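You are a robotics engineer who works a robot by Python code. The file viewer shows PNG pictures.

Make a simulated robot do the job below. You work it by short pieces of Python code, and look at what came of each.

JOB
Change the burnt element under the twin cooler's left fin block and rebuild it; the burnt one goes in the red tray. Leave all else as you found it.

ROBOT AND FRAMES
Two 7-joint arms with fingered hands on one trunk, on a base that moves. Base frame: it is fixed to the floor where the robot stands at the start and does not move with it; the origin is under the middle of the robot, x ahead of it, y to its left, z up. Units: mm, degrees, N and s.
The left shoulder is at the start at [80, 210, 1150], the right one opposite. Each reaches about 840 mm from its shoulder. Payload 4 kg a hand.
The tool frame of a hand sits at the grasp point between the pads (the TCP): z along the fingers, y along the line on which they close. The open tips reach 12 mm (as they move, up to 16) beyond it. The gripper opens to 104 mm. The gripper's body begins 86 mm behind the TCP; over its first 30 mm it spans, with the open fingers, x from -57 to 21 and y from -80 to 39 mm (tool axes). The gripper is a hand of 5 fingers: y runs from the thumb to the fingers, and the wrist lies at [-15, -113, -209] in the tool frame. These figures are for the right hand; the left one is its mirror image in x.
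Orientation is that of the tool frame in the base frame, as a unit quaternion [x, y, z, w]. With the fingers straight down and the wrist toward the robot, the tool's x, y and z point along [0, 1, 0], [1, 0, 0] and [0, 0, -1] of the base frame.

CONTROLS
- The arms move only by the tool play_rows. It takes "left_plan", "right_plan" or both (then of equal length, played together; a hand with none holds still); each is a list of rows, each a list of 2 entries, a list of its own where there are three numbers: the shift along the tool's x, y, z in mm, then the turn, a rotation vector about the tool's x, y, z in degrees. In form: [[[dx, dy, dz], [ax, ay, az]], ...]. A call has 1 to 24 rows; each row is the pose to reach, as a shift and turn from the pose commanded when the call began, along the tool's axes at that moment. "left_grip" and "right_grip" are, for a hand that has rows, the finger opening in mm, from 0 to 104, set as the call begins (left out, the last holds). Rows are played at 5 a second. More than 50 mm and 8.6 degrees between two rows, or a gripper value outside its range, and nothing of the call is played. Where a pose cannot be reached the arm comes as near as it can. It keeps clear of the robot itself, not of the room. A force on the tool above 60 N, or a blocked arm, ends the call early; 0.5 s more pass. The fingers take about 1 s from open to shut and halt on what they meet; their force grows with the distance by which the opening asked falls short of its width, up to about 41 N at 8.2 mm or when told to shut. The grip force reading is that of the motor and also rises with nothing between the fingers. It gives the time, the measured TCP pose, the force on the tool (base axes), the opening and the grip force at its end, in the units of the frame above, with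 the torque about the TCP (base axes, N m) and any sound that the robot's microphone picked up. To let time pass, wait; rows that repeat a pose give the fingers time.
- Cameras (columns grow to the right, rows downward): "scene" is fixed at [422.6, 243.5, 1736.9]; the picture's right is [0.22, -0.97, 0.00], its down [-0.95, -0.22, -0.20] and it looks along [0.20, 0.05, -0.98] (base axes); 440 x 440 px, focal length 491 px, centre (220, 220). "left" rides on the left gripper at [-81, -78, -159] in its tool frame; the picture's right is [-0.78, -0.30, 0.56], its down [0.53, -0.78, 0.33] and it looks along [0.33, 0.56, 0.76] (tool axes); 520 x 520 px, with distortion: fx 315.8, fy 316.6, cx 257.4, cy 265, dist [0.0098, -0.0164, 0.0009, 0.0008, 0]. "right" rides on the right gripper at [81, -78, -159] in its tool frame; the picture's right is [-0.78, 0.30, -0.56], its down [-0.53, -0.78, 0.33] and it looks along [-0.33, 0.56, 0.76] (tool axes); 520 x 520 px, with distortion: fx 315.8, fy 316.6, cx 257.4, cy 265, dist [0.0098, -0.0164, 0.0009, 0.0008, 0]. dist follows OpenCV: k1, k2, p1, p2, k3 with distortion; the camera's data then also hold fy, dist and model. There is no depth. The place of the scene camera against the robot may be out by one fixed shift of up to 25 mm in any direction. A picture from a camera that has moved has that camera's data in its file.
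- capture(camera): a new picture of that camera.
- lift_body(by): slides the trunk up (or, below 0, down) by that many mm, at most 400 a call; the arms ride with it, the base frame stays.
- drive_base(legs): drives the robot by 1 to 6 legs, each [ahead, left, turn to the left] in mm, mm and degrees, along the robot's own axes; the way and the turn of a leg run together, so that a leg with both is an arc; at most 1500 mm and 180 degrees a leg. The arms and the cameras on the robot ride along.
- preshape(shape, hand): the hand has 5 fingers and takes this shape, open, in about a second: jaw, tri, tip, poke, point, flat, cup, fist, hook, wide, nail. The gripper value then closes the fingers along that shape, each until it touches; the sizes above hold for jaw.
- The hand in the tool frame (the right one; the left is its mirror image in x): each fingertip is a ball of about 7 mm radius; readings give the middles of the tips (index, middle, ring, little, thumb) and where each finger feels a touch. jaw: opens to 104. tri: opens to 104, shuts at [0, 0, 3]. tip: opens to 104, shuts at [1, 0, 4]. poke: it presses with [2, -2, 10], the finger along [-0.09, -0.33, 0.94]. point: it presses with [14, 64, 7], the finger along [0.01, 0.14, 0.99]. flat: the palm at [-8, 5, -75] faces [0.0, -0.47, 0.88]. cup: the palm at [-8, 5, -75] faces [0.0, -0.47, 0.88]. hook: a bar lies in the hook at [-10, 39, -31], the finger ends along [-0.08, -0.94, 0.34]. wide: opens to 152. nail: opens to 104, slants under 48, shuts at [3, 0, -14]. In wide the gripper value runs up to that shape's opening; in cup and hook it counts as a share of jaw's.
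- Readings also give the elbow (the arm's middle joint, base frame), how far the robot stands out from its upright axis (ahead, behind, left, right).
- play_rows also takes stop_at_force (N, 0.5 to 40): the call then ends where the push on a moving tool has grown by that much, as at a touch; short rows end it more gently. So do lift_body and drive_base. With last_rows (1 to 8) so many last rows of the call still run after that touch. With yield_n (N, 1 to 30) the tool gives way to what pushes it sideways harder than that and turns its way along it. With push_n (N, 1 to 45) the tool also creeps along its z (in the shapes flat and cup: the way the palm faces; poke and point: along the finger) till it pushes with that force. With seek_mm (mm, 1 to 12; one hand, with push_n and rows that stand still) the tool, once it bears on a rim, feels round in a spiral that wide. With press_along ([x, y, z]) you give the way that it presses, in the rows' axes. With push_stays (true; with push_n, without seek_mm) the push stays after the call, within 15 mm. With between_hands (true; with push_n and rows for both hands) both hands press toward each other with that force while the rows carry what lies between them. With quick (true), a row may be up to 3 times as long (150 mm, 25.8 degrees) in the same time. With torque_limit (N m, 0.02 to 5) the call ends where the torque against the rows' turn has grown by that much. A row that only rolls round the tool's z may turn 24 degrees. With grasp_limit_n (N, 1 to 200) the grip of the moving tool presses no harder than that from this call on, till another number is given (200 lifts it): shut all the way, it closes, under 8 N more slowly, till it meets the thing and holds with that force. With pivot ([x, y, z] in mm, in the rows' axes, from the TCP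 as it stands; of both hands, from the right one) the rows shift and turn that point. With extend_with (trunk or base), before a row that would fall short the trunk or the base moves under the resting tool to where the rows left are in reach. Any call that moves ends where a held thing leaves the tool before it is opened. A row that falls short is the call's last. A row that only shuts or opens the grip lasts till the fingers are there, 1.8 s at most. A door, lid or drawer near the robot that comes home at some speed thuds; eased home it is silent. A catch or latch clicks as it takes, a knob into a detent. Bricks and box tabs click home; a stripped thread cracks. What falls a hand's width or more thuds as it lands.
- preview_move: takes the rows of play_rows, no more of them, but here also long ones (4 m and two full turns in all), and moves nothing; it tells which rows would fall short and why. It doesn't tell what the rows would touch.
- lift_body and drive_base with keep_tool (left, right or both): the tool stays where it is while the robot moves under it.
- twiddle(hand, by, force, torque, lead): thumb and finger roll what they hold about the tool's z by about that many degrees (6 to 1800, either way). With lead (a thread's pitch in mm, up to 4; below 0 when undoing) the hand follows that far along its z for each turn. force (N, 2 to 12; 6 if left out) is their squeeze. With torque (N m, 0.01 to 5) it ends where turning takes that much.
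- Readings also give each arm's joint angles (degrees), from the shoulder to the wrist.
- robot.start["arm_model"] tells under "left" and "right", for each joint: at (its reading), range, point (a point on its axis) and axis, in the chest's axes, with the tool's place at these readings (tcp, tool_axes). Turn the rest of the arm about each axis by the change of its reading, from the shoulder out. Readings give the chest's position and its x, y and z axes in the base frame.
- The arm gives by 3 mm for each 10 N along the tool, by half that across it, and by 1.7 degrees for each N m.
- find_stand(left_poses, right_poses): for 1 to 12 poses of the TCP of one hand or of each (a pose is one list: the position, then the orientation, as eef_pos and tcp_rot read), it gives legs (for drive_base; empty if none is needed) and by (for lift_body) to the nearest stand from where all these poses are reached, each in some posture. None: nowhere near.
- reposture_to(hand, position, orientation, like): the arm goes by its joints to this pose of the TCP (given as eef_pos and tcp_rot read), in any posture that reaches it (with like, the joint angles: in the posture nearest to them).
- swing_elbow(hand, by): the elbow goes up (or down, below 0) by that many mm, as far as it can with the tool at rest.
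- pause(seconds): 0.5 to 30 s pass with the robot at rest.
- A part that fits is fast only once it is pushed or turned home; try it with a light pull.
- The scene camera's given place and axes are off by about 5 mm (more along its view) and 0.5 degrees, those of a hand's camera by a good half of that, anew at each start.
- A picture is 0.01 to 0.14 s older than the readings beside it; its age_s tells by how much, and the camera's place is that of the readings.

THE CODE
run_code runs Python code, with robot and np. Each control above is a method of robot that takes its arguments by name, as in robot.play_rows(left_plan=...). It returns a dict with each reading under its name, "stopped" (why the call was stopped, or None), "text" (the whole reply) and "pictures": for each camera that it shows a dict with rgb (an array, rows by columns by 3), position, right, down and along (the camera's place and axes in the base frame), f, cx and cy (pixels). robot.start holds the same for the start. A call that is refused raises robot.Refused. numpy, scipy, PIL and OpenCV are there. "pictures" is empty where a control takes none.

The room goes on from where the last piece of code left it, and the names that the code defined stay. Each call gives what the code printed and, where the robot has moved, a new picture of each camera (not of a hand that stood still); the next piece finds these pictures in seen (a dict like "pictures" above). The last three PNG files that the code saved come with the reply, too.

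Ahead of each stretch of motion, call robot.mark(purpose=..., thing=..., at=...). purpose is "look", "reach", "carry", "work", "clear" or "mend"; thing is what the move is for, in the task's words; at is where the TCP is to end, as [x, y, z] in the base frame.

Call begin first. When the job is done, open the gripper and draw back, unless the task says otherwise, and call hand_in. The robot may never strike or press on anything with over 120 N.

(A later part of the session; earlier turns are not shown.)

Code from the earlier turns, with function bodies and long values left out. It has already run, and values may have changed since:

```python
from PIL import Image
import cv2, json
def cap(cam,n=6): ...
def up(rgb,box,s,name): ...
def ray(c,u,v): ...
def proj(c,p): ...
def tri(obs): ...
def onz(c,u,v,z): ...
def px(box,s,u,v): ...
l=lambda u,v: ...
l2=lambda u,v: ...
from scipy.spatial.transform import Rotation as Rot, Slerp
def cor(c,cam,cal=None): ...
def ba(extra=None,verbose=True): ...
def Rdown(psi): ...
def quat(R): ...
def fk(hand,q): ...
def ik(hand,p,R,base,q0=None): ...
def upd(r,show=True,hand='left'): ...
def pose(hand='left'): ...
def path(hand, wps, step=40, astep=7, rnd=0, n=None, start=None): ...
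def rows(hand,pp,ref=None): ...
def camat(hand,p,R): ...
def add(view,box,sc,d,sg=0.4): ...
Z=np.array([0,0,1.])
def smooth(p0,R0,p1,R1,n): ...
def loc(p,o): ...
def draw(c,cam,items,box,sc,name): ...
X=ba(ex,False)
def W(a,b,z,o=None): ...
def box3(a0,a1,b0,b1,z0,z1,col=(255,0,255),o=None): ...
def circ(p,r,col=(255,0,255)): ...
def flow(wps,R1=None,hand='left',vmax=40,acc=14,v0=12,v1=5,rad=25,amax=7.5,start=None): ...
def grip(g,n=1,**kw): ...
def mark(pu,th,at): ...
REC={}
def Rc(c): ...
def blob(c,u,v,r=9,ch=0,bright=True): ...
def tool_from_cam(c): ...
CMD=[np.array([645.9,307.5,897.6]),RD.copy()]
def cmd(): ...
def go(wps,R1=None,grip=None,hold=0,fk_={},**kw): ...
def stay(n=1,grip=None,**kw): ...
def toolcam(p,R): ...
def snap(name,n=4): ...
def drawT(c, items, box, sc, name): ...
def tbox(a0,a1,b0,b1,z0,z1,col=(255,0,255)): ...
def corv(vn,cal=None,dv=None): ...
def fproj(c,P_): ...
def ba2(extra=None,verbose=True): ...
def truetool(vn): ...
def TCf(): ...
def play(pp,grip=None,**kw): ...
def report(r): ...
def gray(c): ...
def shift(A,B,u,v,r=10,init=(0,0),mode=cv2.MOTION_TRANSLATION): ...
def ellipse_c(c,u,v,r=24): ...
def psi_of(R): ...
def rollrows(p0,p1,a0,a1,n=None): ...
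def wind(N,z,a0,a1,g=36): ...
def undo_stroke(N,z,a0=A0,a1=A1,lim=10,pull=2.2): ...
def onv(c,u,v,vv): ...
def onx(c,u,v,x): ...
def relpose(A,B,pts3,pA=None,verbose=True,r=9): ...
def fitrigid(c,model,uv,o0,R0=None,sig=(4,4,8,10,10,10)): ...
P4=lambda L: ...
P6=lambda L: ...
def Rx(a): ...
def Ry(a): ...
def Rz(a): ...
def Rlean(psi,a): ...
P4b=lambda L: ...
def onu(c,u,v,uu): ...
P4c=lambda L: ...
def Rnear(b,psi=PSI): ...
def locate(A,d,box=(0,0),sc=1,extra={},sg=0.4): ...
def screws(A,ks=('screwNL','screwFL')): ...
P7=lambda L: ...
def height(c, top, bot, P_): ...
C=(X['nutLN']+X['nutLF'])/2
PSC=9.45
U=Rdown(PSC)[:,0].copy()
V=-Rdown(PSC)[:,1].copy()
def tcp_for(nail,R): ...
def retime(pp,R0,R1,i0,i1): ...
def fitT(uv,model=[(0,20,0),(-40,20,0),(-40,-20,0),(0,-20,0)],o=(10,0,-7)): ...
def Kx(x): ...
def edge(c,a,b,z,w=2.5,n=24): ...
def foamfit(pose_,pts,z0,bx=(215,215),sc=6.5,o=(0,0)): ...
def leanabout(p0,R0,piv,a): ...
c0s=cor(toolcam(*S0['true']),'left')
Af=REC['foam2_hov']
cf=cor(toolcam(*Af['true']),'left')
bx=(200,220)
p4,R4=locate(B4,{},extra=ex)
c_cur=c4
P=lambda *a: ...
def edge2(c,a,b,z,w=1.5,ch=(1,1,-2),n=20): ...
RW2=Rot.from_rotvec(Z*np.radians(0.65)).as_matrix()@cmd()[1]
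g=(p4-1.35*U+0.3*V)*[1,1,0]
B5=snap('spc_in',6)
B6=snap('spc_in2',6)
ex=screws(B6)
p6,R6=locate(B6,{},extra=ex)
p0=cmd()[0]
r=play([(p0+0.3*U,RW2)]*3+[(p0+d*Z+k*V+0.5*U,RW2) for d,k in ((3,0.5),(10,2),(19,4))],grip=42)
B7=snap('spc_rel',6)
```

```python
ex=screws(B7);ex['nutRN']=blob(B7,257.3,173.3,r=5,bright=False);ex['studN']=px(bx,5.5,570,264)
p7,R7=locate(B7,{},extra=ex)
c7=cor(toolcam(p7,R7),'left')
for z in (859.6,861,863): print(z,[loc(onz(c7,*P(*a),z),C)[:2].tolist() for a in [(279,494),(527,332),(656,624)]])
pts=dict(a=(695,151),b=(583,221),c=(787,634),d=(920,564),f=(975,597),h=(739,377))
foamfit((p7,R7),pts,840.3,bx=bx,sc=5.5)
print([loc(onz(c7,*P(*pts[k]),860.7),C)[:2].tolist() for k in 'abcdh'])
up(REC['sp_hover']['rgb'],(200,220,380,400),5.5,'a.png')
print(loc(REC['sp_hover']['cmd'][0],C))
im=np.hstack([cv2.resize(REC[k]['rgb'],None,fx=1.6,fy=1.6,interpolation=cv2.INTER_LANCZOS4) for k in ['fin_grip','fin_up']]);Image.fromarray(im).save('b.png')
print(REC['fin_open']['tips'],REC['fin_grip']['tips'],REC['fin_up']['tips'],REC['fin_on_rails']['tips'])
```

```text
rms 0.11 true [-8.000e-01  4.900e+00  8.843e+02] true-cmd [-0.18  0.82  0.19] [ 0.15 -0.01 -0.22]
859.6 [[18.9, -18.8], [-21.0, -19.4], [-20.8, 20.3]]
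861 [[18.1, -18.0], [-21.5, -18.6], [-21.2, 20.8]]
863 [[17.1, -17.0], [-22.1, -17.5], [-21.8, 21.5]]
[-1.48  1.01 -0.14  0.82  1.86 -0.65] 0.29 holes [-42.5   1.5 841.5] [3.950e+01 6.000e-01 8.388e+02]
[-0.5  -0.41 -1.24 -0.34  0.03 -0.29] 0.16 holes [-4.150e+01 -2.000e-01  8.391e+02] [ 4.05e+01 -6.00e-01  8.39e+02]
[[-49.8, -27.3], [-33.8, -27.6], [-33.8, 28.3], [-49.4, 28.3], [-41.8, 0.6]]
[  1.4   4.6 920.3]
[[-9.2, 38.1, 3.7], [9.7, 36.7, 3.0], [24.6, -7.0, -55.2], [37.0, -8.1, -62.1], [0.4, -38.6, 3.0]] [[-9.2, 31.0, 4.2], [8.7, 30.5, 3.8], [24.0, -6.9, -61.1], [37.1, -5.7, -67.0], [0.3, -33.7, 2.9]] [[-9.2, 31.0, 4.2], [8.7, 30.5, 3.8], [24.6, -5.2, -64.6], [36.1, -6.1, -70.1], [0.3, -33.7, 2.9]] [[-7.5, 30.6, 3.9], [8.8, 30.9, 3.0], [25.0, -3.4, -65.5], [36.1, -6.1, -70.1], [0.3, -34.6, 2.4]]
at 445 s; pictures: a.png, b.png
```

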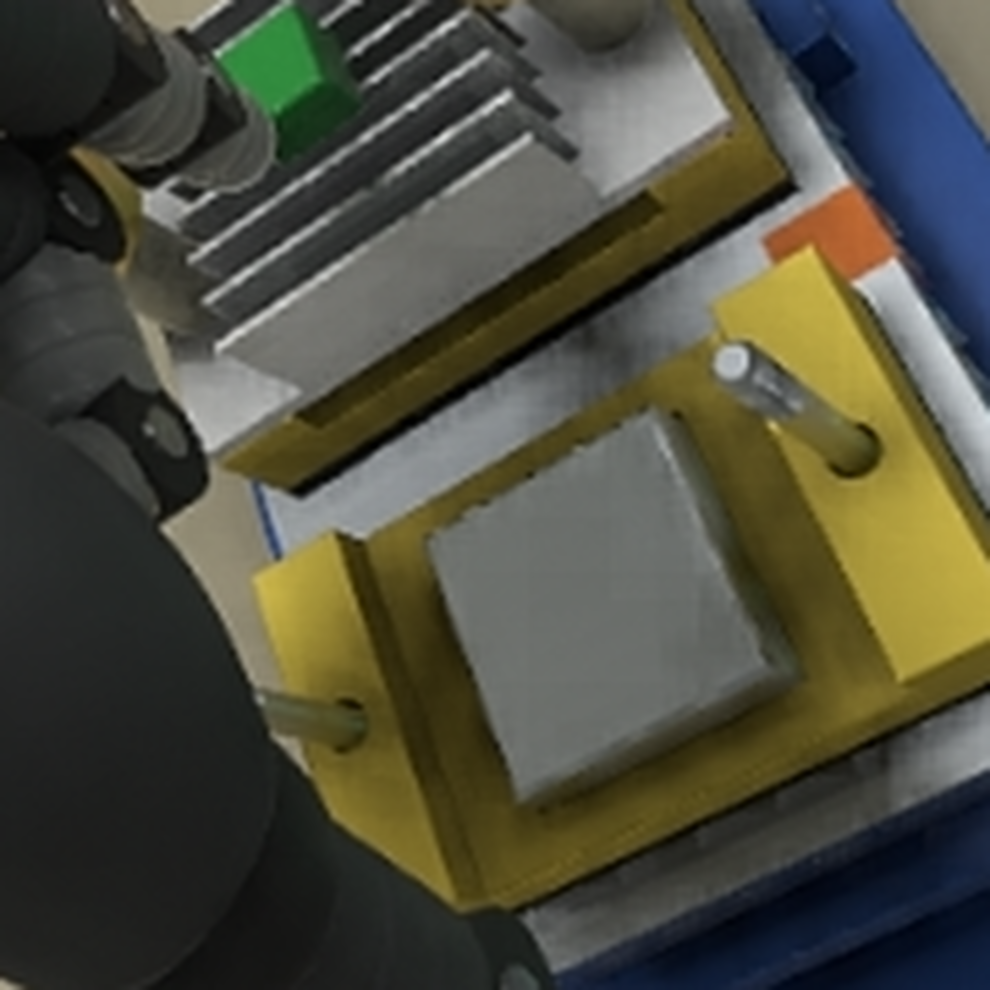

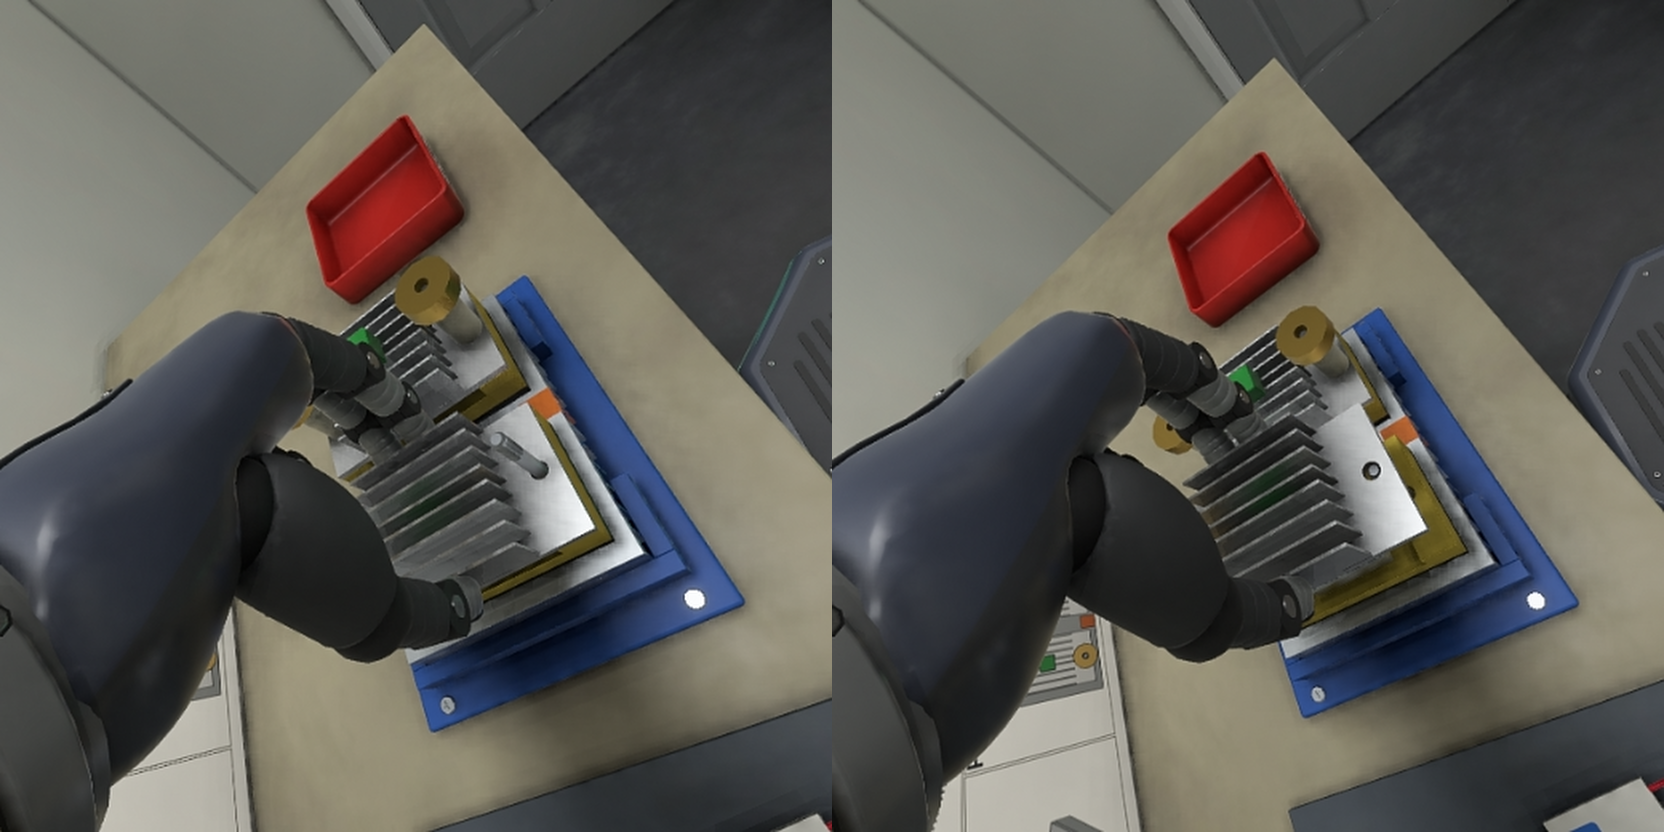

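```python
CMD[0]=p7.copy()
RB_=Rdown(PSC-0.55)
TB=W(40.7,162.3,837.0);hb=TB+32*Z
mark('reach','fin block',TB)
r=go([W(0,70,890),W(36,152,886),hb],RB_,fk_=dict(rad=18,v0=12,v1=6,vmax=34))
r=upd(robot.preshape(shape='tri',hand='left'),False)
A=snap('fin2_hov',6);up(A['rgb'],(0,0,520,520),2,'a.png')
```

```text
t 447.0 stop=None cmd [659.7 475.6 869. ] meas-cmd [ 1.  -2.5 -0.5] rot [-0.12  0.11 -0.07] F [-0.5, -0.1, -1.0] T [0.01, 0.02, 0.0] gap 42.0 gf 0.0
at 448 s; pictures: scene, left, a.png
```

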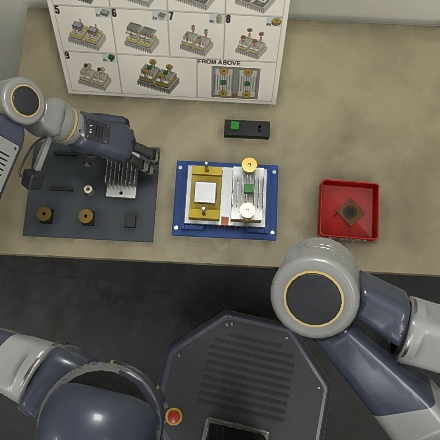

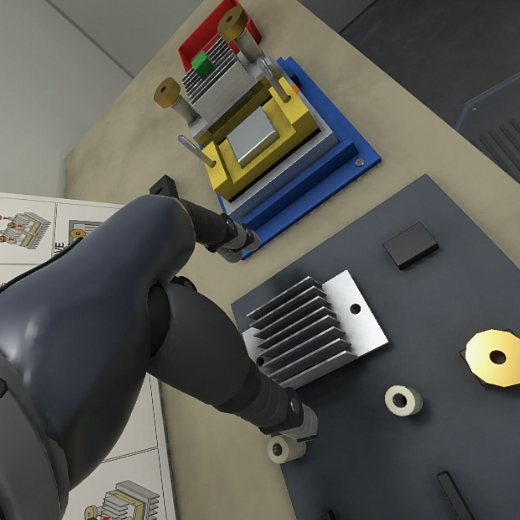

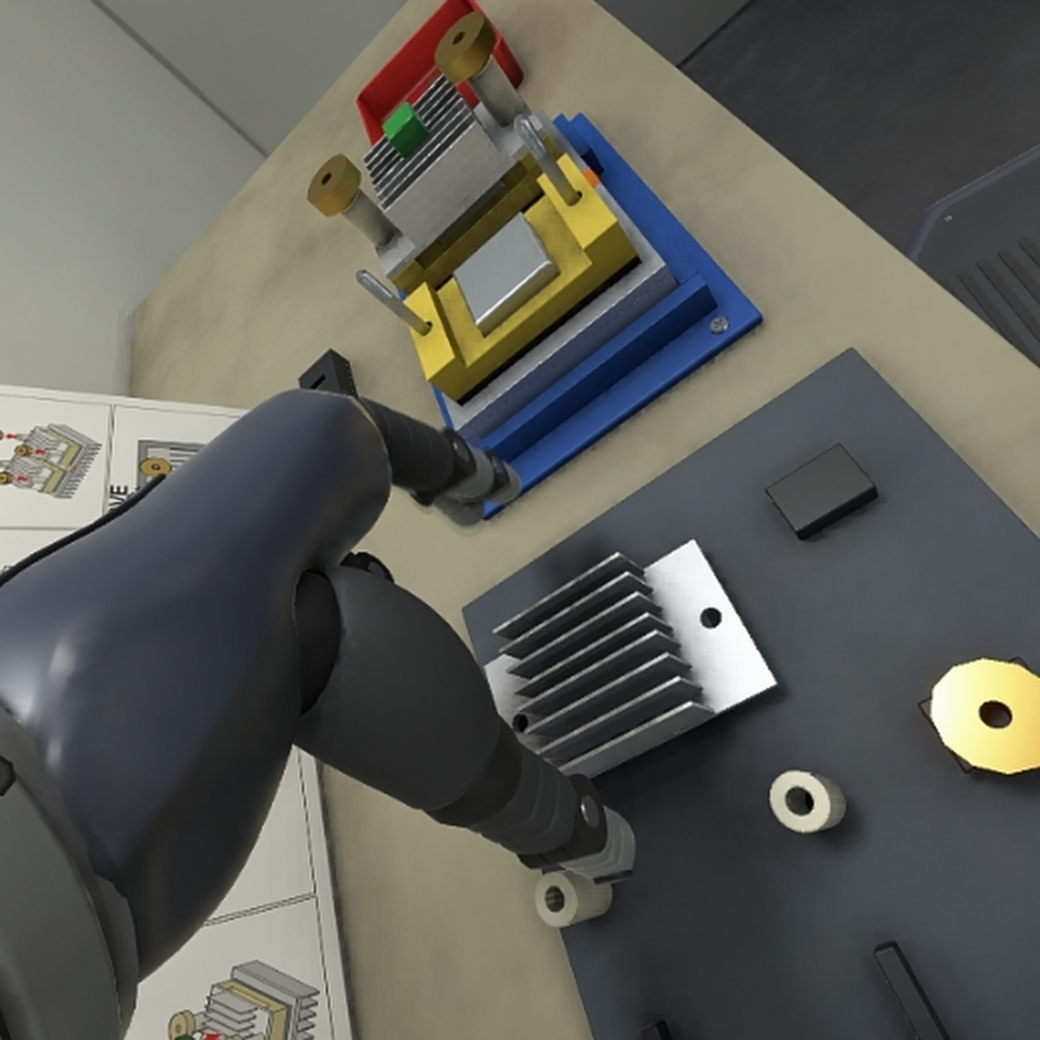

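```python
ex=screws(A,('screwNL',));ex['nutRN']=blob(A,228,18.5,r=4,bright=False);ex['nutRF']=blob(A,163.5,88.7,r=4,bright=False)
pA,RA=locate(A,dict(matNR=(852,347),matFR=(462,608),studF=(361,275)),(0,0),2,extra=ex)
ca=cor(toolcam(pA,RA),'left')
h1=blob(A,355.3,308.5,r=8,bright=False)
print('holeN',loc(onz(ca,*h1,818),C),'holeF',loc(onz(ca,260,361,818),C))
As=REC['spc_hov'];cs_h=cor(toolcam(*As['true']),'left')
t=tri([(ca,*h1),(cs_h,*blob(As,482,183,r=11,bright=False)),(c0s,*px((150,170),4,423,422))]);print(loc(t[0],C),t[1])
t=tri([(ca,399.5,400.3),(cf,*blob(Af,303,212,r=5,bright=False))]);print('slN',loc(t[0],C),t[1],loc(onz(ca,399.5,400.3,833),C))
t=tri([(ca,277.5,450),(cs_h,398.3,338.8)]);print('slF',loc(t[0],C),t[1],loc(onz(ca,277.5,450,833),C))
t=tri([(ca,*blob(A,497.5,357,r=11,bright=False)),(cf,*blob(Af,360.3,154.5,r=6,bright=False))]);print('nutN',loc(t[0],C),t[1])
up(A['rgb'],(195,70,325,200),7.5,'a.png')
```

```text
rms 0.13 true [ 41.3 159.8 869.9] true-cmd [ 1.05 -2.4   0.94] [ 0.24  0.15 -0.1 ]
holeN [ -0.  163.4 818. ] holeF [ 81.7 162.7 818. ]
[-2.000e-01  1.628e+02  8.176e+02] [0.5, 0.5, 0.3]
slN [1.000e-01 2.238e+02 8.334e+02] [0.2, 0.2] [4.000e-01 2.239e+02 8.330e+02]
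slF [ 81.4 221.7 833.1] [0.7, 0.7] [ 81.3 222.4 833. ]
nutN [-51.  223.3 830.2] [0.1, 0.1]
at 448 s; pictures: a.png
```

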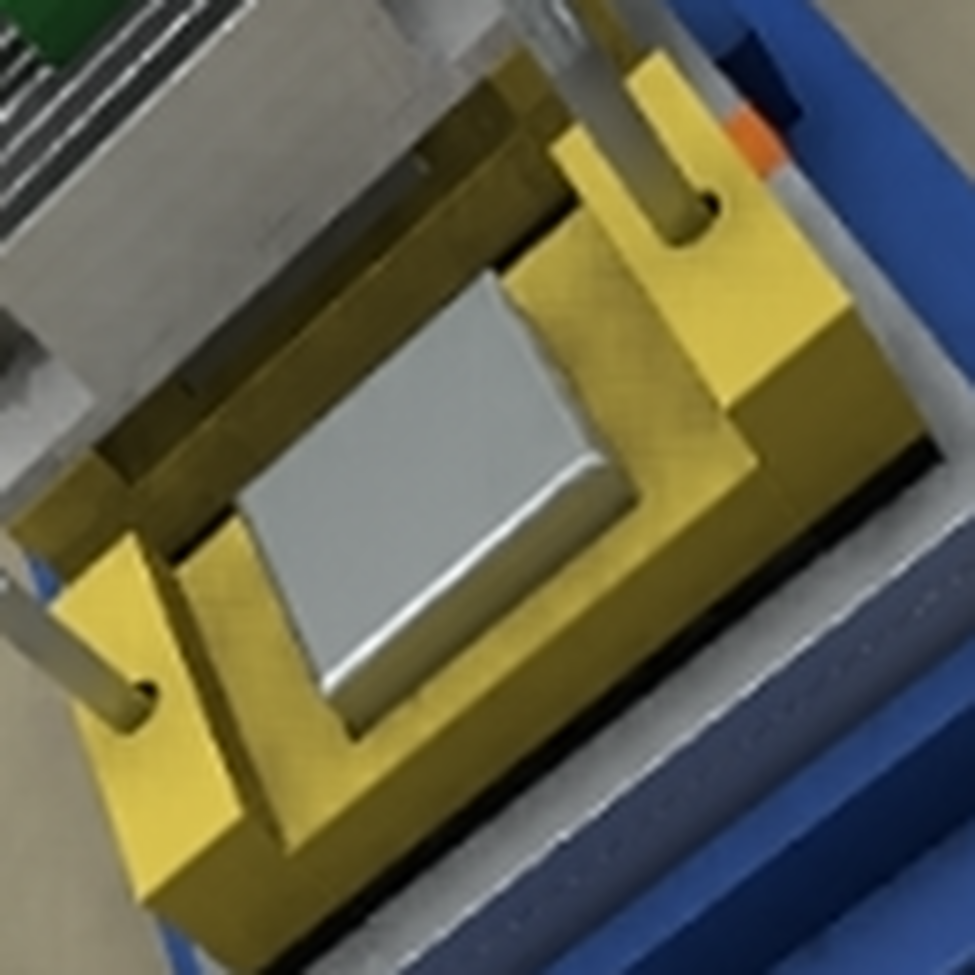

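```python
CMD[0]=pA.copy()
TB=W(40.8,162.6,836.8)
r=play([(TB+d*Z+(pA-TB)*[1,1,0]*k,RB_) for d,k in ((30,.6),(24,.2),(15,0),(7,0),(2,0),(0,0))],grip=66)
r=stay(6,grip=0,grasp_limit_n=14)
print(r['left_fingertips'],r.get('left_touch'))
B=snap('fin2_grip',6)
p0=cmd()[0]
mark('carry','fin block',W(0,0,883))
r=play([(p0+d*Z,RB_) for d in (1.5,4,8,14)])
print(r['left_fingertips'],r.get('left_touch'))
B2=snap('fin2_up',6)
im=np.hstack([cv2.resize(c['rgb'][220:400,200:400],None,fx=4.2,fy=4.2,interpolation=cv2.INTER_LANCZOS4) for c in [B,B2]]);Image.fromarray(im).save('a.png')
```

```text
t 449.7 stop=None cmd [659.7 475.9 836.8] meas-cmd [ 0.1  1.7 -1.6] rot [ 0.11  0.12 -0.07] F [0.0, -0.2, -0.4] T [0.0, 0.02, -0.02] gap 65.9 gf 0.0
t 452.0 stop=None cmd [659.7 475.9 836.8] meas-cmd [ 0.1  1.7 -1.5] rot [-0.01  0.11 -0.07] F [0.12, -0.09, -0.16] T [-0.03, -0.01, -0.02] gap 49.0 gf 13.9
    {'left_touch': [[-8.5, 27.9, 3.7], [8.7, 27.5, 3.9], None, None, [-0.3, -27.2, 3.4]]}
[[-7.9, 32.2, 4.6], [8.2, 32.2, 4.6], [24.7, -5.8, -64.1], [36.6, -6.8, -69.9], [0.0, -33.6, 3.5]] [[-8.5, 27.9, 3.7], [8.7, 27.5, 3.9], None, None, [-0.3, -27.2, 3.4]]
t 453.2 stop=None cmd [659.7 475.9 850.8] meas-cmd [-0.3  0.8 -0.7] rot [ 0.11  0.12 -0.07] F [0.3, -0.4, -0.6] T [0.02, 0.03, 0.04] gap 49.0 gf 14.2
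    {'left_touch': [[-9.2, 27.0, 3.9], [9.0, 26.9, 4.4], None, None, [0.0, -28.3, 2.8]]}
[[-7.9, 32.2, 4.6], [8.2, 32.2, 4.6], [26.0, -4.6, -65.2], [36.6, -6.8, -69.9], [0.0, -33.6, 3.5]] [[-9.2, 27.0, 3.9], [9.0, 26.9, 4.4], None, None, [0.0, -28.3, 2.8]]
at 453 s; pictures: scene, left, a.png
```

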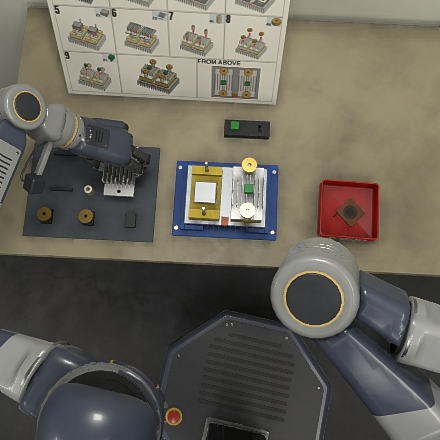

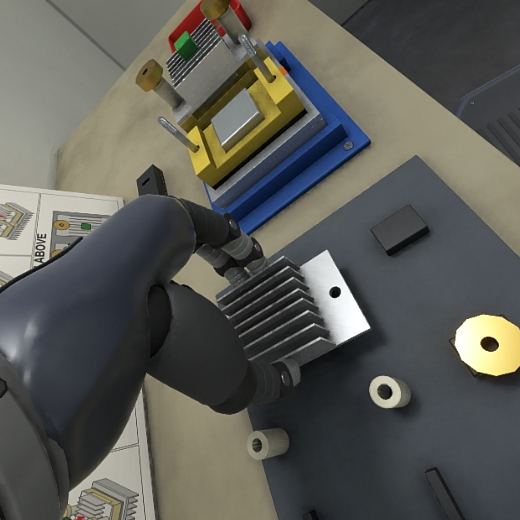

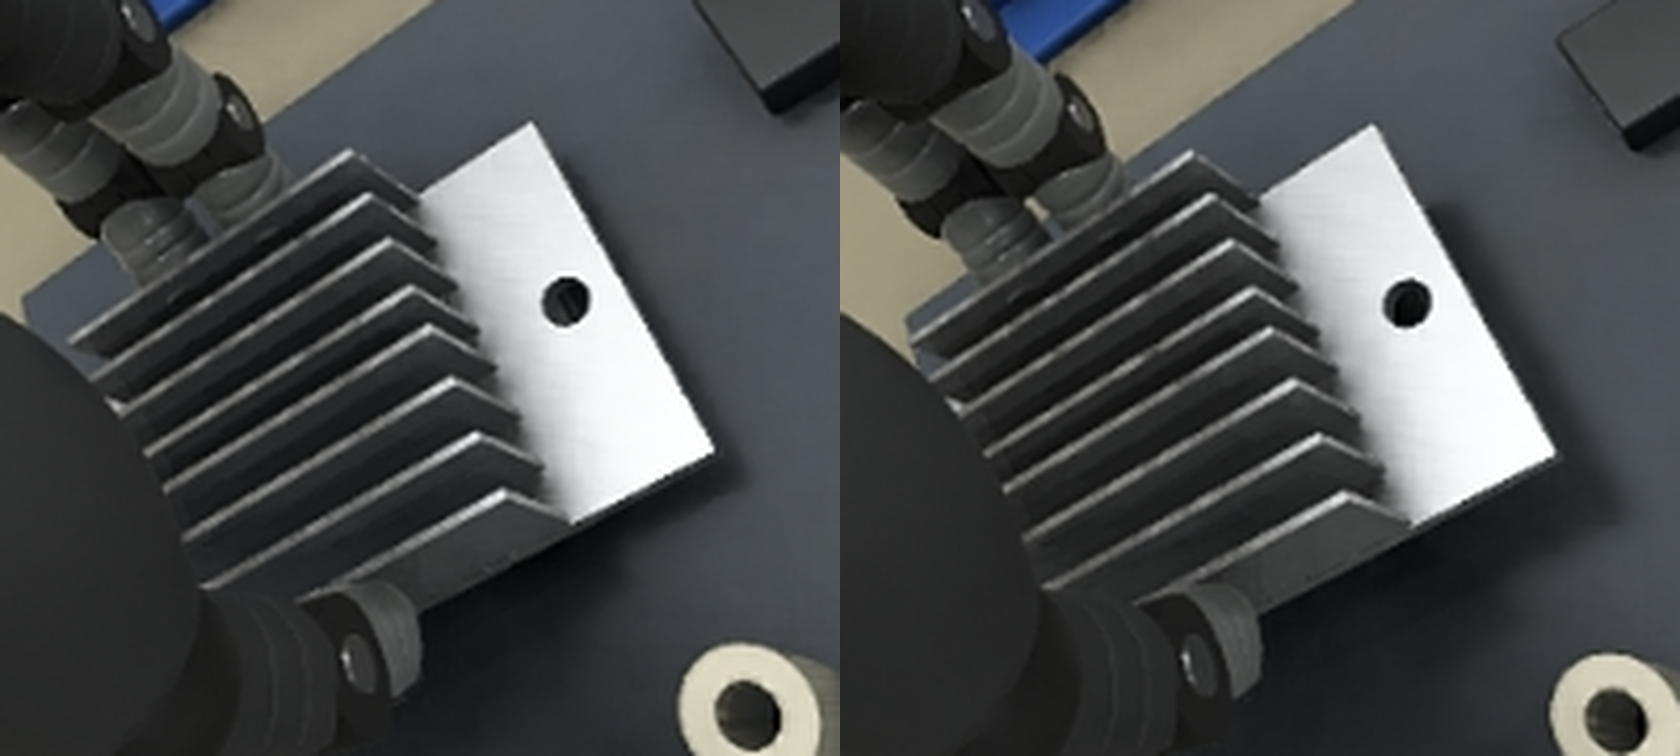

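```python
RB2=Rdown(PSC-0.1)
p0=cmd()[0];hv=W(0.2,-0.4,925)
pp=flow([p0+35*Z,W(12,70,937),W(0.2,-0.4,937),hv],RB2,start=cmd(),vmax=32,acc=11,v0=9,v1=4,rad=16)
print([loc(a[0],C).tolist() for a in pp])
r=play(pp)
print(r['left_fingertips'],r.get('left_touch'))
B3=snap('fin2_over',8)
im=np.hstack([cv2.resize(c['rgb'][220:400,200:400],None,fx=4.2,fy=4.2,interpolation=cv2.INTER_LANCZOS4) for c in [REC['fin_up'],B3]]);Image.fromarray(im).save('a.png')
```

```text
[[40.8, 162.6, 863.6], [39.1, 157.1, 884.0], [33.1, 137.9, 899.4], [25.7, 114.2, 912.6], [18.1, 89.6, 926.1], [11.9, 66.3, 935.0], [7.2, 41.4, 937.0], [3.0, 16.3, 937.0], [0.3, 0.2, 933.1], [0.2, -0.4, 925.0]]
t 455.7 stop=None cmd [646.4 308.5 925. ] meas-cmd [-0.3  2.2 -1.6] rot [ 0.32  0.26 -0.06] F [-0.4, 0.2, -0.9] T [-0.02, -0.02, 0.03] gap 48.5 gf 14.7
    {'left_touch': [[-8.7, 27.0, 4.1], [8.1, 26.7, 3.9], None, None, [-0.5, -29.3, 3.6]]}
[[-7.9, 32.2, 4.6], [8.1, 31.6, 3.7], [26.0, -4.6, -65.2], [36.6, -6.8, -69.9], [-0.2, -34.5, 3.0]] [[-8.7, 27.0, 4.1], [8.1, 26.7, 3.9], None, None, [-0.5, -29.3, 3.6]]
at 456 s; pictures: scene, left, a.png
```

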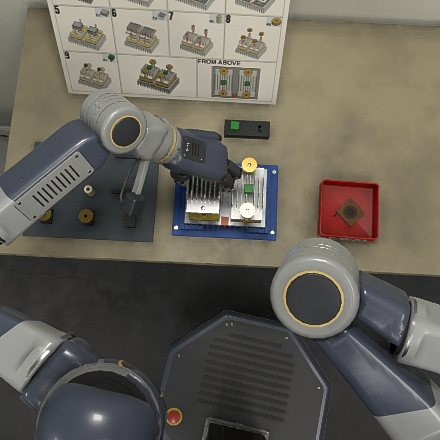

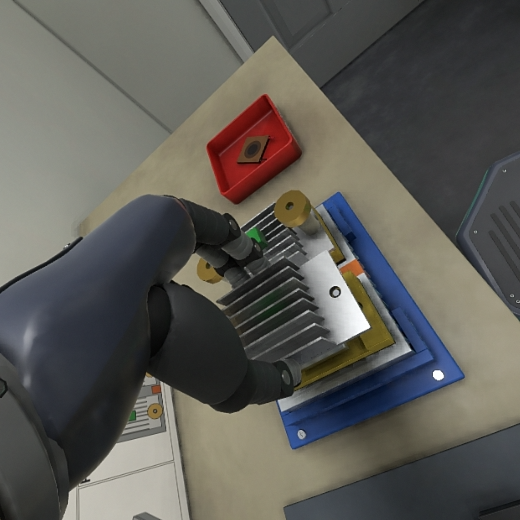

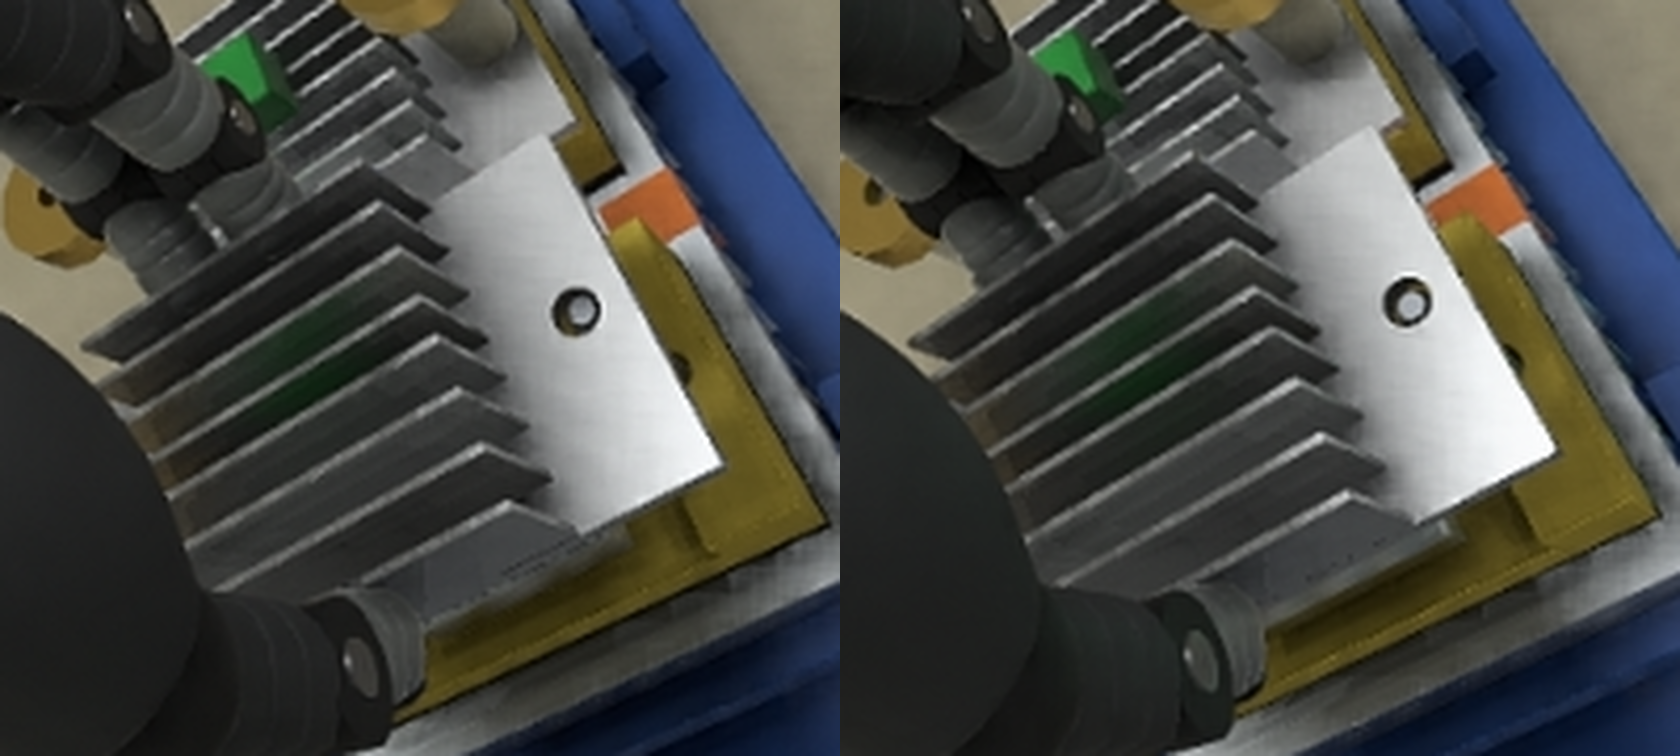

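```python
def finpose(Aim,pose_,zp,off=(0,0)):
    global c_cur
    c=cor(toolcam(*pose_),'left');c_cur=c
    Q=lambda a,b:np.array(px((200,220),4.2,a,b))+off
    out={}
    for nm,a,b,z in [('near1',(545,145),(590,228),zp),('near2',(660,360),(708,440),zp),('left',(590,515),(700,460),zp),('right',(440,183),(520,134),zp)]:
        out[nm]=edge(Aim,Q(*a),Q(*b),z,w=2)
    n=np.vstack([out['near1'],out['near2']]);k=np.polyfit(n[:,1],n[:,0],1)
    # fin-top ridges
    g=Aim['rgb'].astype(np.float32).mean(2);ys=[]
    for a,b in [((115,369),(355,202)),((135,410),(378,247)),((155,450),(402,293)),((175,485),(420,332)),((195,537),(442,385)),((215,582),(467,439))]:
        a,b=Q(*a),Q(*b);d=(b-a)/np.linalg.norm(b-a);nr=np.array([-d[1],d[0]]);s=np.linspace(-2.5,2.5,41);E=[]
        for t in np.linspace(0,1,40):
            P_=a+(b-a)*t+s[:,None]*nr;v=cv2.remap(g,P_[:,0].astype(np.float32)[None],P_[:,1].astype(np.float32)[None],cv2.INTER_CUBIC)[0]
            w=np.clip(v-(v.max()+v.min())/2,0,None);e=(s*w).sum()/w.sum();o,dd=ray(c,*(a+(b-a)*t+e*nr));P3=o+dd*(zp+22-o[2])/dd[2]-C;E.append([P3@U,P3@V])
        E=np.array(E);kk=np.polyfit(E[:,0],E[:,1],1);ys.append((np.degrees(kk[0]),kk[1]))
    ys=np.array(ys)
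    print('near edge u %.2f yaw %.2f | left %.2f right %.2f | fins yaw %s mean %.2f v0 %.2f'%(k[1],-np.degrees(k[0]),out['left'][:,1].mean(),out['right'][:,1].mean(),ys[:,0].round(2),ys[:,0].mean(),ys[:,1].mean()))
    return c
def locRD(Aim,extra={}):
    ex=screws(Aim);c=cor(Aim,'left');ex['nutRN']=blob(Aim,*proj(c,X['nutRN']),r=6,bright=False);ex.update(extra);return locate(Aim,{},extra=ex)
p3,R3=locRD(B3,dict(studN=px((200,220),4.2,1411-840,305)))
pg_,Rg_=relpose(A,B,[X['screwNL'],X['matNR'],X['nutRF'],W(0.1,223.8,833.4),W(81.4,221.7,833),W(-51,223.3,830),X['hsNL'],X['studF'],W(-49,28,861)],A['true'])
dz=pg_[2]-817.8;print('TCP above plate',dz)
c3=finpose(B3,(p3,R3),p3[2]-dz)
print('hole',loc(onz(c3,*px((200,220),4.2,1407-840,302),p3[2]-dz),C),'stud',loc(onz(c3,*px((200,220),4.2,1411-840,305),900),C))
Gs=REC['fin_grip'];pS=locRD(Gs);finpose(Gs,pS,863.9,off=(2.2,2))
Gs=REC['fin_up'];pS2=locRD(Gs);cu=finpose(Gs,pS2,863.9+pS2[0][2]-pS[0][2],off=(2.2,2))
print('hole',loc(onz(cu,*px((200,220),4.2,577,312),863.9+pS2[0][2]-pS[0][2]),C),'stud',loc(onz(cu,*px((200,220),4.2,582,310),900),C))
```

```text
rms 0.11 true [1.000e-01 1.100e+00 9.239e+02] true-cmd [-0.33  1.51 -1.13] [ 0.26  0.28 -0.08]
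n 8 rms 0.24 true [659.5 477.9 837.1] [ 41.  164.6 837.1] true-cmd [-0.17  1.99  0.26] [ 0.21  0.21 -0.11]
TCP above plate 19.258636564263384
near edge u -49.41 yaw 0.23 | left 28.95 right -27.29 | fins yaw [-0.02  0.03 -0.03  0.01  0.03 -0.12] mean -0.02 v0 0.91
hole [-4.130e+01  9.000e-01  9.046e+02] stud [-4.07e+01 -4.00e-01  9.00e+02]
rms 0.08 true [6.000e-01 4.000e-01 8.853e+02] true-cmd [-1.    0.67  2.  ] [-0.51 -0.31  0.48]
near edge u -48.86 yaw -0.04 | left 28.62 right -27.98 | fins yaw [-0.28 -0.12 -0.22 -0.12  0.84 -0.  ] mean 0.01 v0 0.33
rms 0.13 true [4.000e-01 1.500e+00 9.271e+02] true-cmd [-1.32  1.74  0.8 ] [ 0.01 -0.09  0.38]
near edge u -49.12 yaw -0.77 | left 30.17 right -26.17 | fins yaw [-0.28 -0.16 -0.27 -0.39 -0.22 -0.38] mean -0.28 v0 1.44
hole [-41.1   2.2 905.7] stud [-4.06e+01 -2.00e-01  9.00e+02]
at 456 s; pictures: none, as the robot has not moved
```

```python
CMD[0]=p3.copy()
RB3=Rot.from_rotvec(Z*np.radians(0.15)).as_matrix()@cmd()[1]
g=(p3+0.6*U-0.9*V)*[1,1,0]
mark('carry','fin block',g+883*Z)
r=play([(g+z*Z,RB3) for z in (923.7,923,922,921,919.5,917.5,914.5,911)],stop_at_force=2.5)
print(r['left_fingertips'],r.get('left_touch'))
B4=snap('fin2_on',6)
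print([shift(B3,B4,*px((200,220),4.2,*a),r=5)[0].round(2) for a in [(350,195),(500,495),(130,400),(400,290)]])
up(B4['rgb'],(200,220,400,400),5,'a.png')
```

```text
t 457.6 stop=None cmd [646.8 309.2 911. ] meas-cmd [ 1.6 -0.6 -1.9] rot [ 0.32  0.26 -0.21] F [-0.7, -0.2, -0.5] T [0.04, 0.0, 0.01] gap 48.5 gf 14.2
    {'left_touch': [[-8.5, 27.3, 4.4], [8.7, 26.6, 4.2], None, None, [-0.5, -28.9, 2.9]]}
[[-7.9, 32.2, 4.6], [8.1, 31.6, 3.7], [26.0, -4.6, -65.2], [36.6, -6.8, -69.9], [-0.2, -34.5, 3.0]] [[-8.5, 27.3, 4.4], [8.7, 26.6, 4.2], None, None, [-0.5, -28.9, 2.9]]
[array([-0.21,  0.09]), array([-0.1 , -0.07]), array([ 0.65, -0.17]), array([-0.14, -0.13])]
at 458 s; pictures: scene, left, a.png
```

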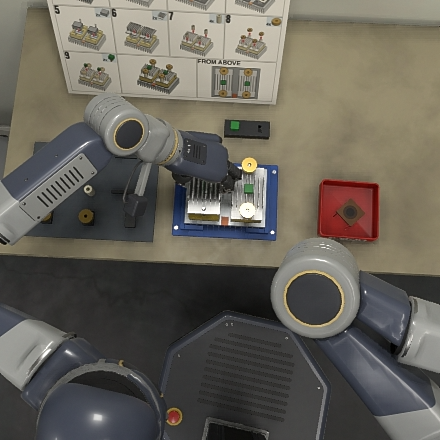

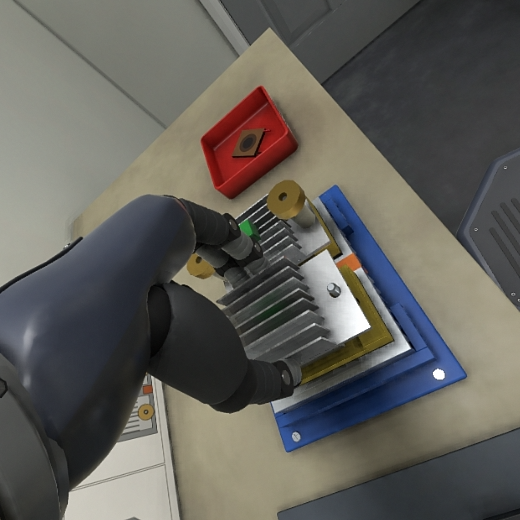

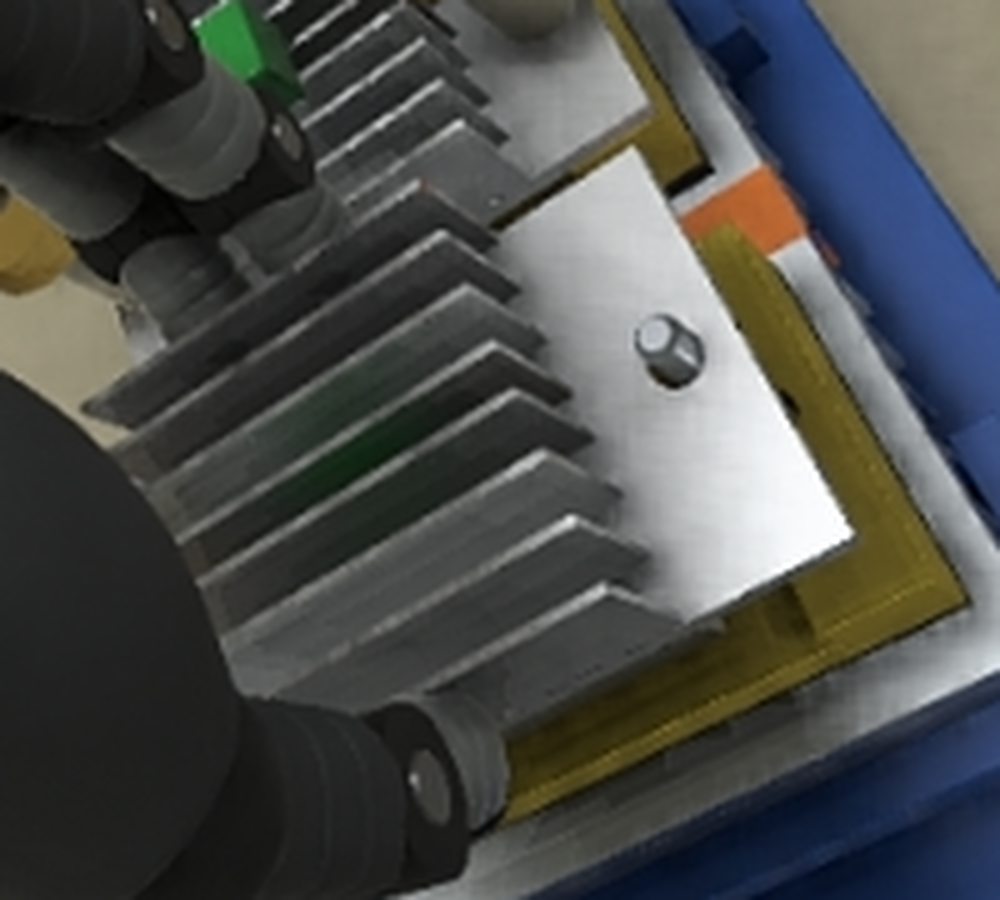

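```python
r=play([(g+z*Z,RB3) for z in (906,901,896,891,887,885,883.5,882.5,881.5)],stop_at_force=3)
print(r['left_fingertips'],r.get('left_touch'))
B5=snap('fin2_dn',6)
p5,R5=locRD(B5)
print([shift(B3,B5,*px((200,220),4.2,*a),r=5)[0].round(2) for a in [(350,195),(500,495),(130,400),(400,290)]], 'plate top',p5[2]-dz)
up(B5['rgb'],(200,220,400,400),5,'a.png')
```

```text
planned end [646.8 309.2 881.5]
t 458.6 stop=stopped in row 2 (left hand): the force on the tool changed by as much as was asked; the commanded pose now lies on the row's line, as far along as the tool got cmd [646.8 309.2 906.9] meas-cmd [1.1 0.1 0. ] rot [ 0.32  0.26 -0.21] F [-0.9, -0.6, -0.9] T [0.01, 0.0, -0.02] gap 49.1 gf 14.0
    {'left_touch': [[-8.5, 26.6, 3.7], [7.8, 26.8, 3.9], None, None, [-0.7, -28.6, 3.7]]}
[[-7.9, 32.2, 4.6], [8.1, 31.6, 3.7], [26.0, -4.6, -65.2], [36.6, -6.8, -69.9], [-1.2, -33.8, 3.2]] [[-8.5, 26.6, 3.7], [7.8, 26.8, 3.9], None, None, [-0.7, -28.6, 3.7]]
rms 0.14 true [1.70e+00 1.00e-01 9.08e+02] true-cmd [0.97 0.03 1.13] [ 0.28  0.26 -0.25]
[array([-0.17,  0.23]), array([ 1.08, -0.48]), array([ 1.23, -0.14]), array([ 0.29, -0.23])] plate top 888.7727682372921
at 459 s; pictures: scene, a.png
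```

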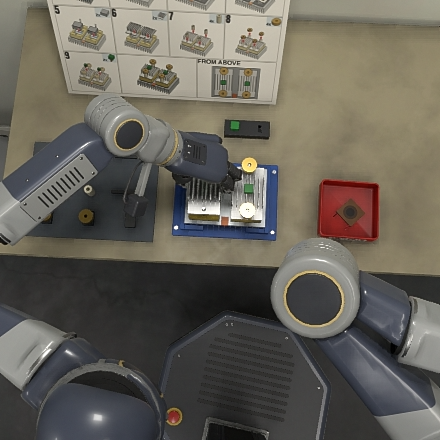

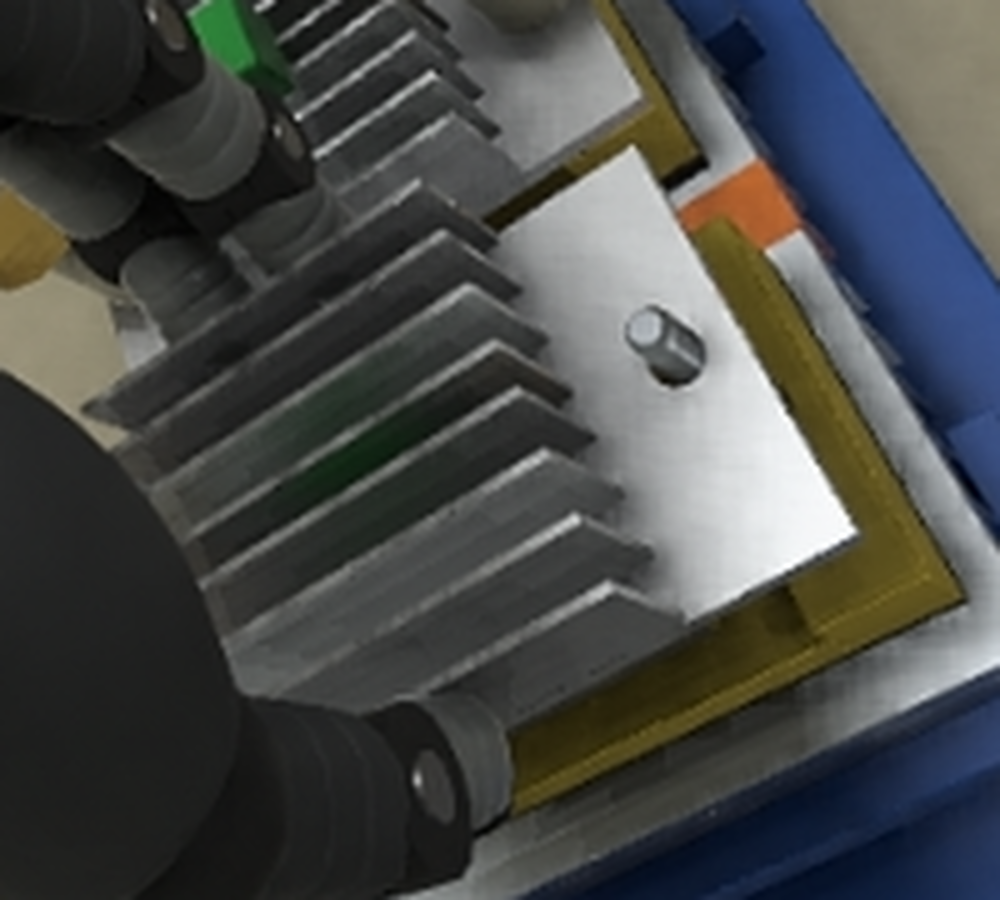

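```python
CMD[0]=p5.copy()
g=W(0.7,0.1,0)
r=play([(g+z*Z,RB3) for z in (908,906.5,904.5,901,896,891,887,885,883.5,882.5,881.5)],stop_at_force=3.5)
print(r['left_fingertips'],r.get('left_touch'))
B6=snap('fin2_dn2',6)
p6,R6=locRD(B6)
print([shift(B3,B6,*px((200,220),4.2,*a),r=5)[0].round(2) for a in [(350,195),(500,495),(130,400),(400,290)]], 'plate top',p6[2]-dz)
up(B6['rgb'],(200,220,400,400),5,'a.png')
```

```text
planned end [646.8 309.  881.5]
t 461.3 stop=stopped in row 11 (left hand): the force on the tool changed by as much as was asked; the commanded pose now lies on the row's line, as far along as the tool got cmd [646.8 309.  884.9] meas-cmd [-0.8  0.2  0. ] rot [-0.03  0.34 -0.1 ] F [0.7, 1.3, 0.6] T [-0.15, -0.04, 0.03] gap 48.6 gf 14.6
    {'left_touch': [[-8.4, 27.1, 4.2], [9.3, 27.1, 4.3], None, None, [0.2, -28.1, 2.7]]}
[[-7.3, 31.9, 3.8], [9.1, 31.8, 3.4], [25.0, -5.0, -65.5], [38.7, -5.4, -69.2], [-0.1, -33.4, 3.0]] [[-8.4, 27.1, 4.2], [9.3, 27.1, 4.3], None, None, [0.2, -28.1, 2.7]]
rms 0.08 true [-0.000e+00  8.000e-01  8.857e+02] true-cmd [-0.81  0.57  0.84] [-0.08  0.1  -0.13]
[array([-0.86,  0.99]), array([-1.14,  0.66]), array([ 0.94, -0.55]), array([-0.92,  0.69])] plate top 866.4860007576356
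at 461 s; pictures: scene, left, a.png
```

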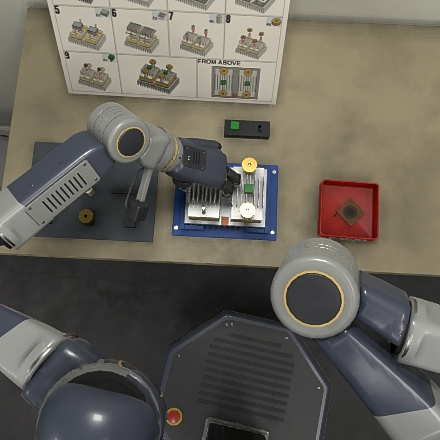

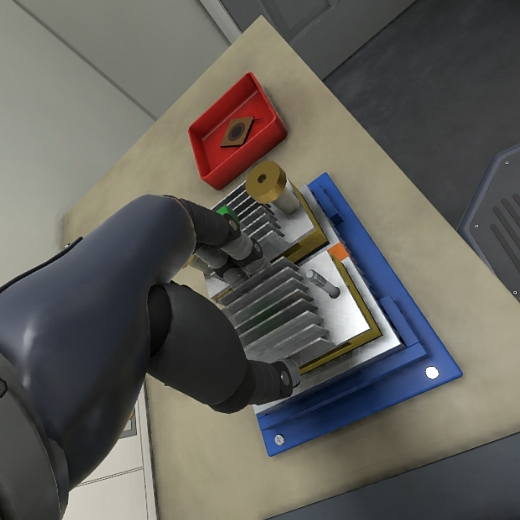

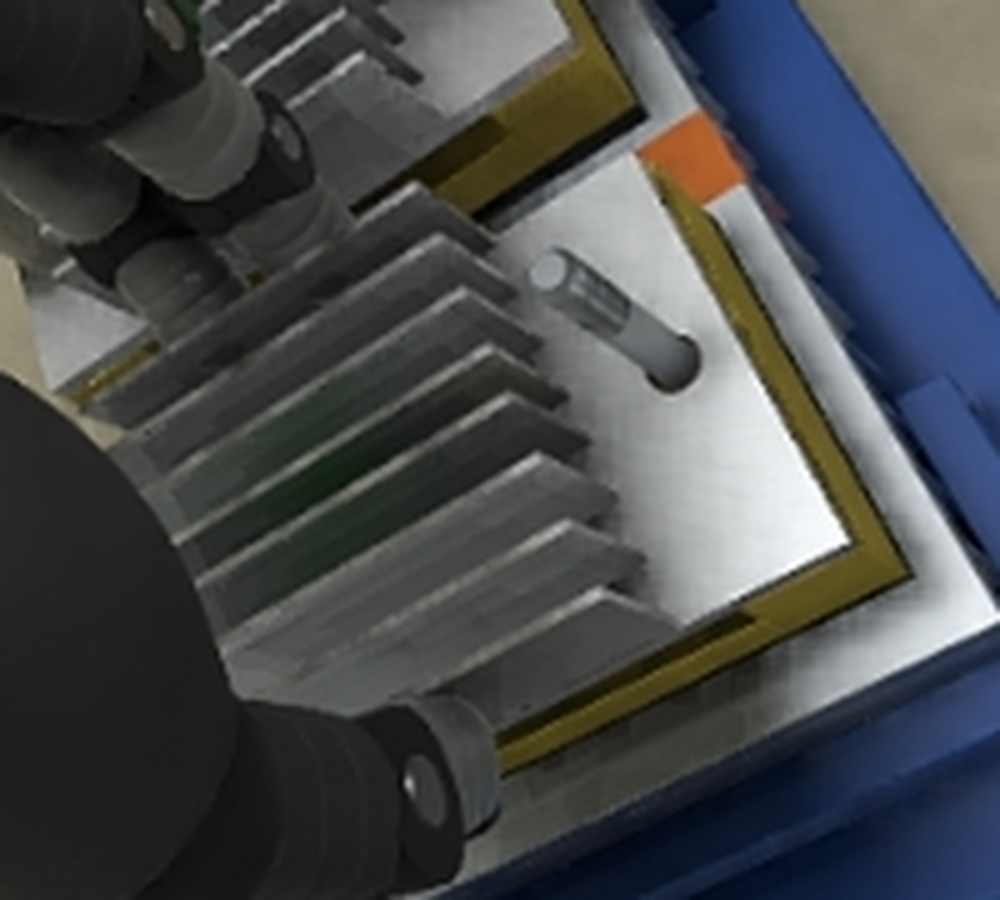

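```python
c6=cor(toolcam(p6,R6),'left')
for z in (864,865,866.5): print(z,'hole',loc(onz(c6,*px((200,220),5,674,363),z),C),'NL',loc(onz(c6,*px((200,220),5,853,544),z),C),'NR',loc(onz(c6,*px((200,220),5,635,153),z),C))
finpose(B6,(p6,R6),p6[2]-dz)
im=np.hstack([cv2.resize(c['rgb'][140:400,170:410],None,fx=3.6,fy=3.6,interpolation=cv2.INTER_LANCZOS4) for c in [REC['fin_grip'],B6]]);Image.fromarray(im).save('a.png')
S=cap('scene',8);up(S['rgb'],(160,140,290,250),7,'b.png')
```

```text
864 hole [-4.06e+01 -5.00e-01  8.64e+02] NL [-48.8  28.5 864. ] NR [-48.7 -28.3 864. ]
865 hole [-40.7  -0.  865. ] NL [-49.   28.7 865. ] NR [-48.8 -27.7 865. ]
866.5 hole [-4.110e+01  6.000e-01  8.665e+02] NL [-49.2  29.2 866.5] NR [-49.  -26.8 866.5]
near edge u -48.97 yaw 0.11 | left 28.62 right -27.73 | fins yaw [-0.1   0.21 -0.31 -0.15  0.66 -1.1 ] mean -0.13 v0 0.64
at 461 s; pictures: a.png, b.png
```

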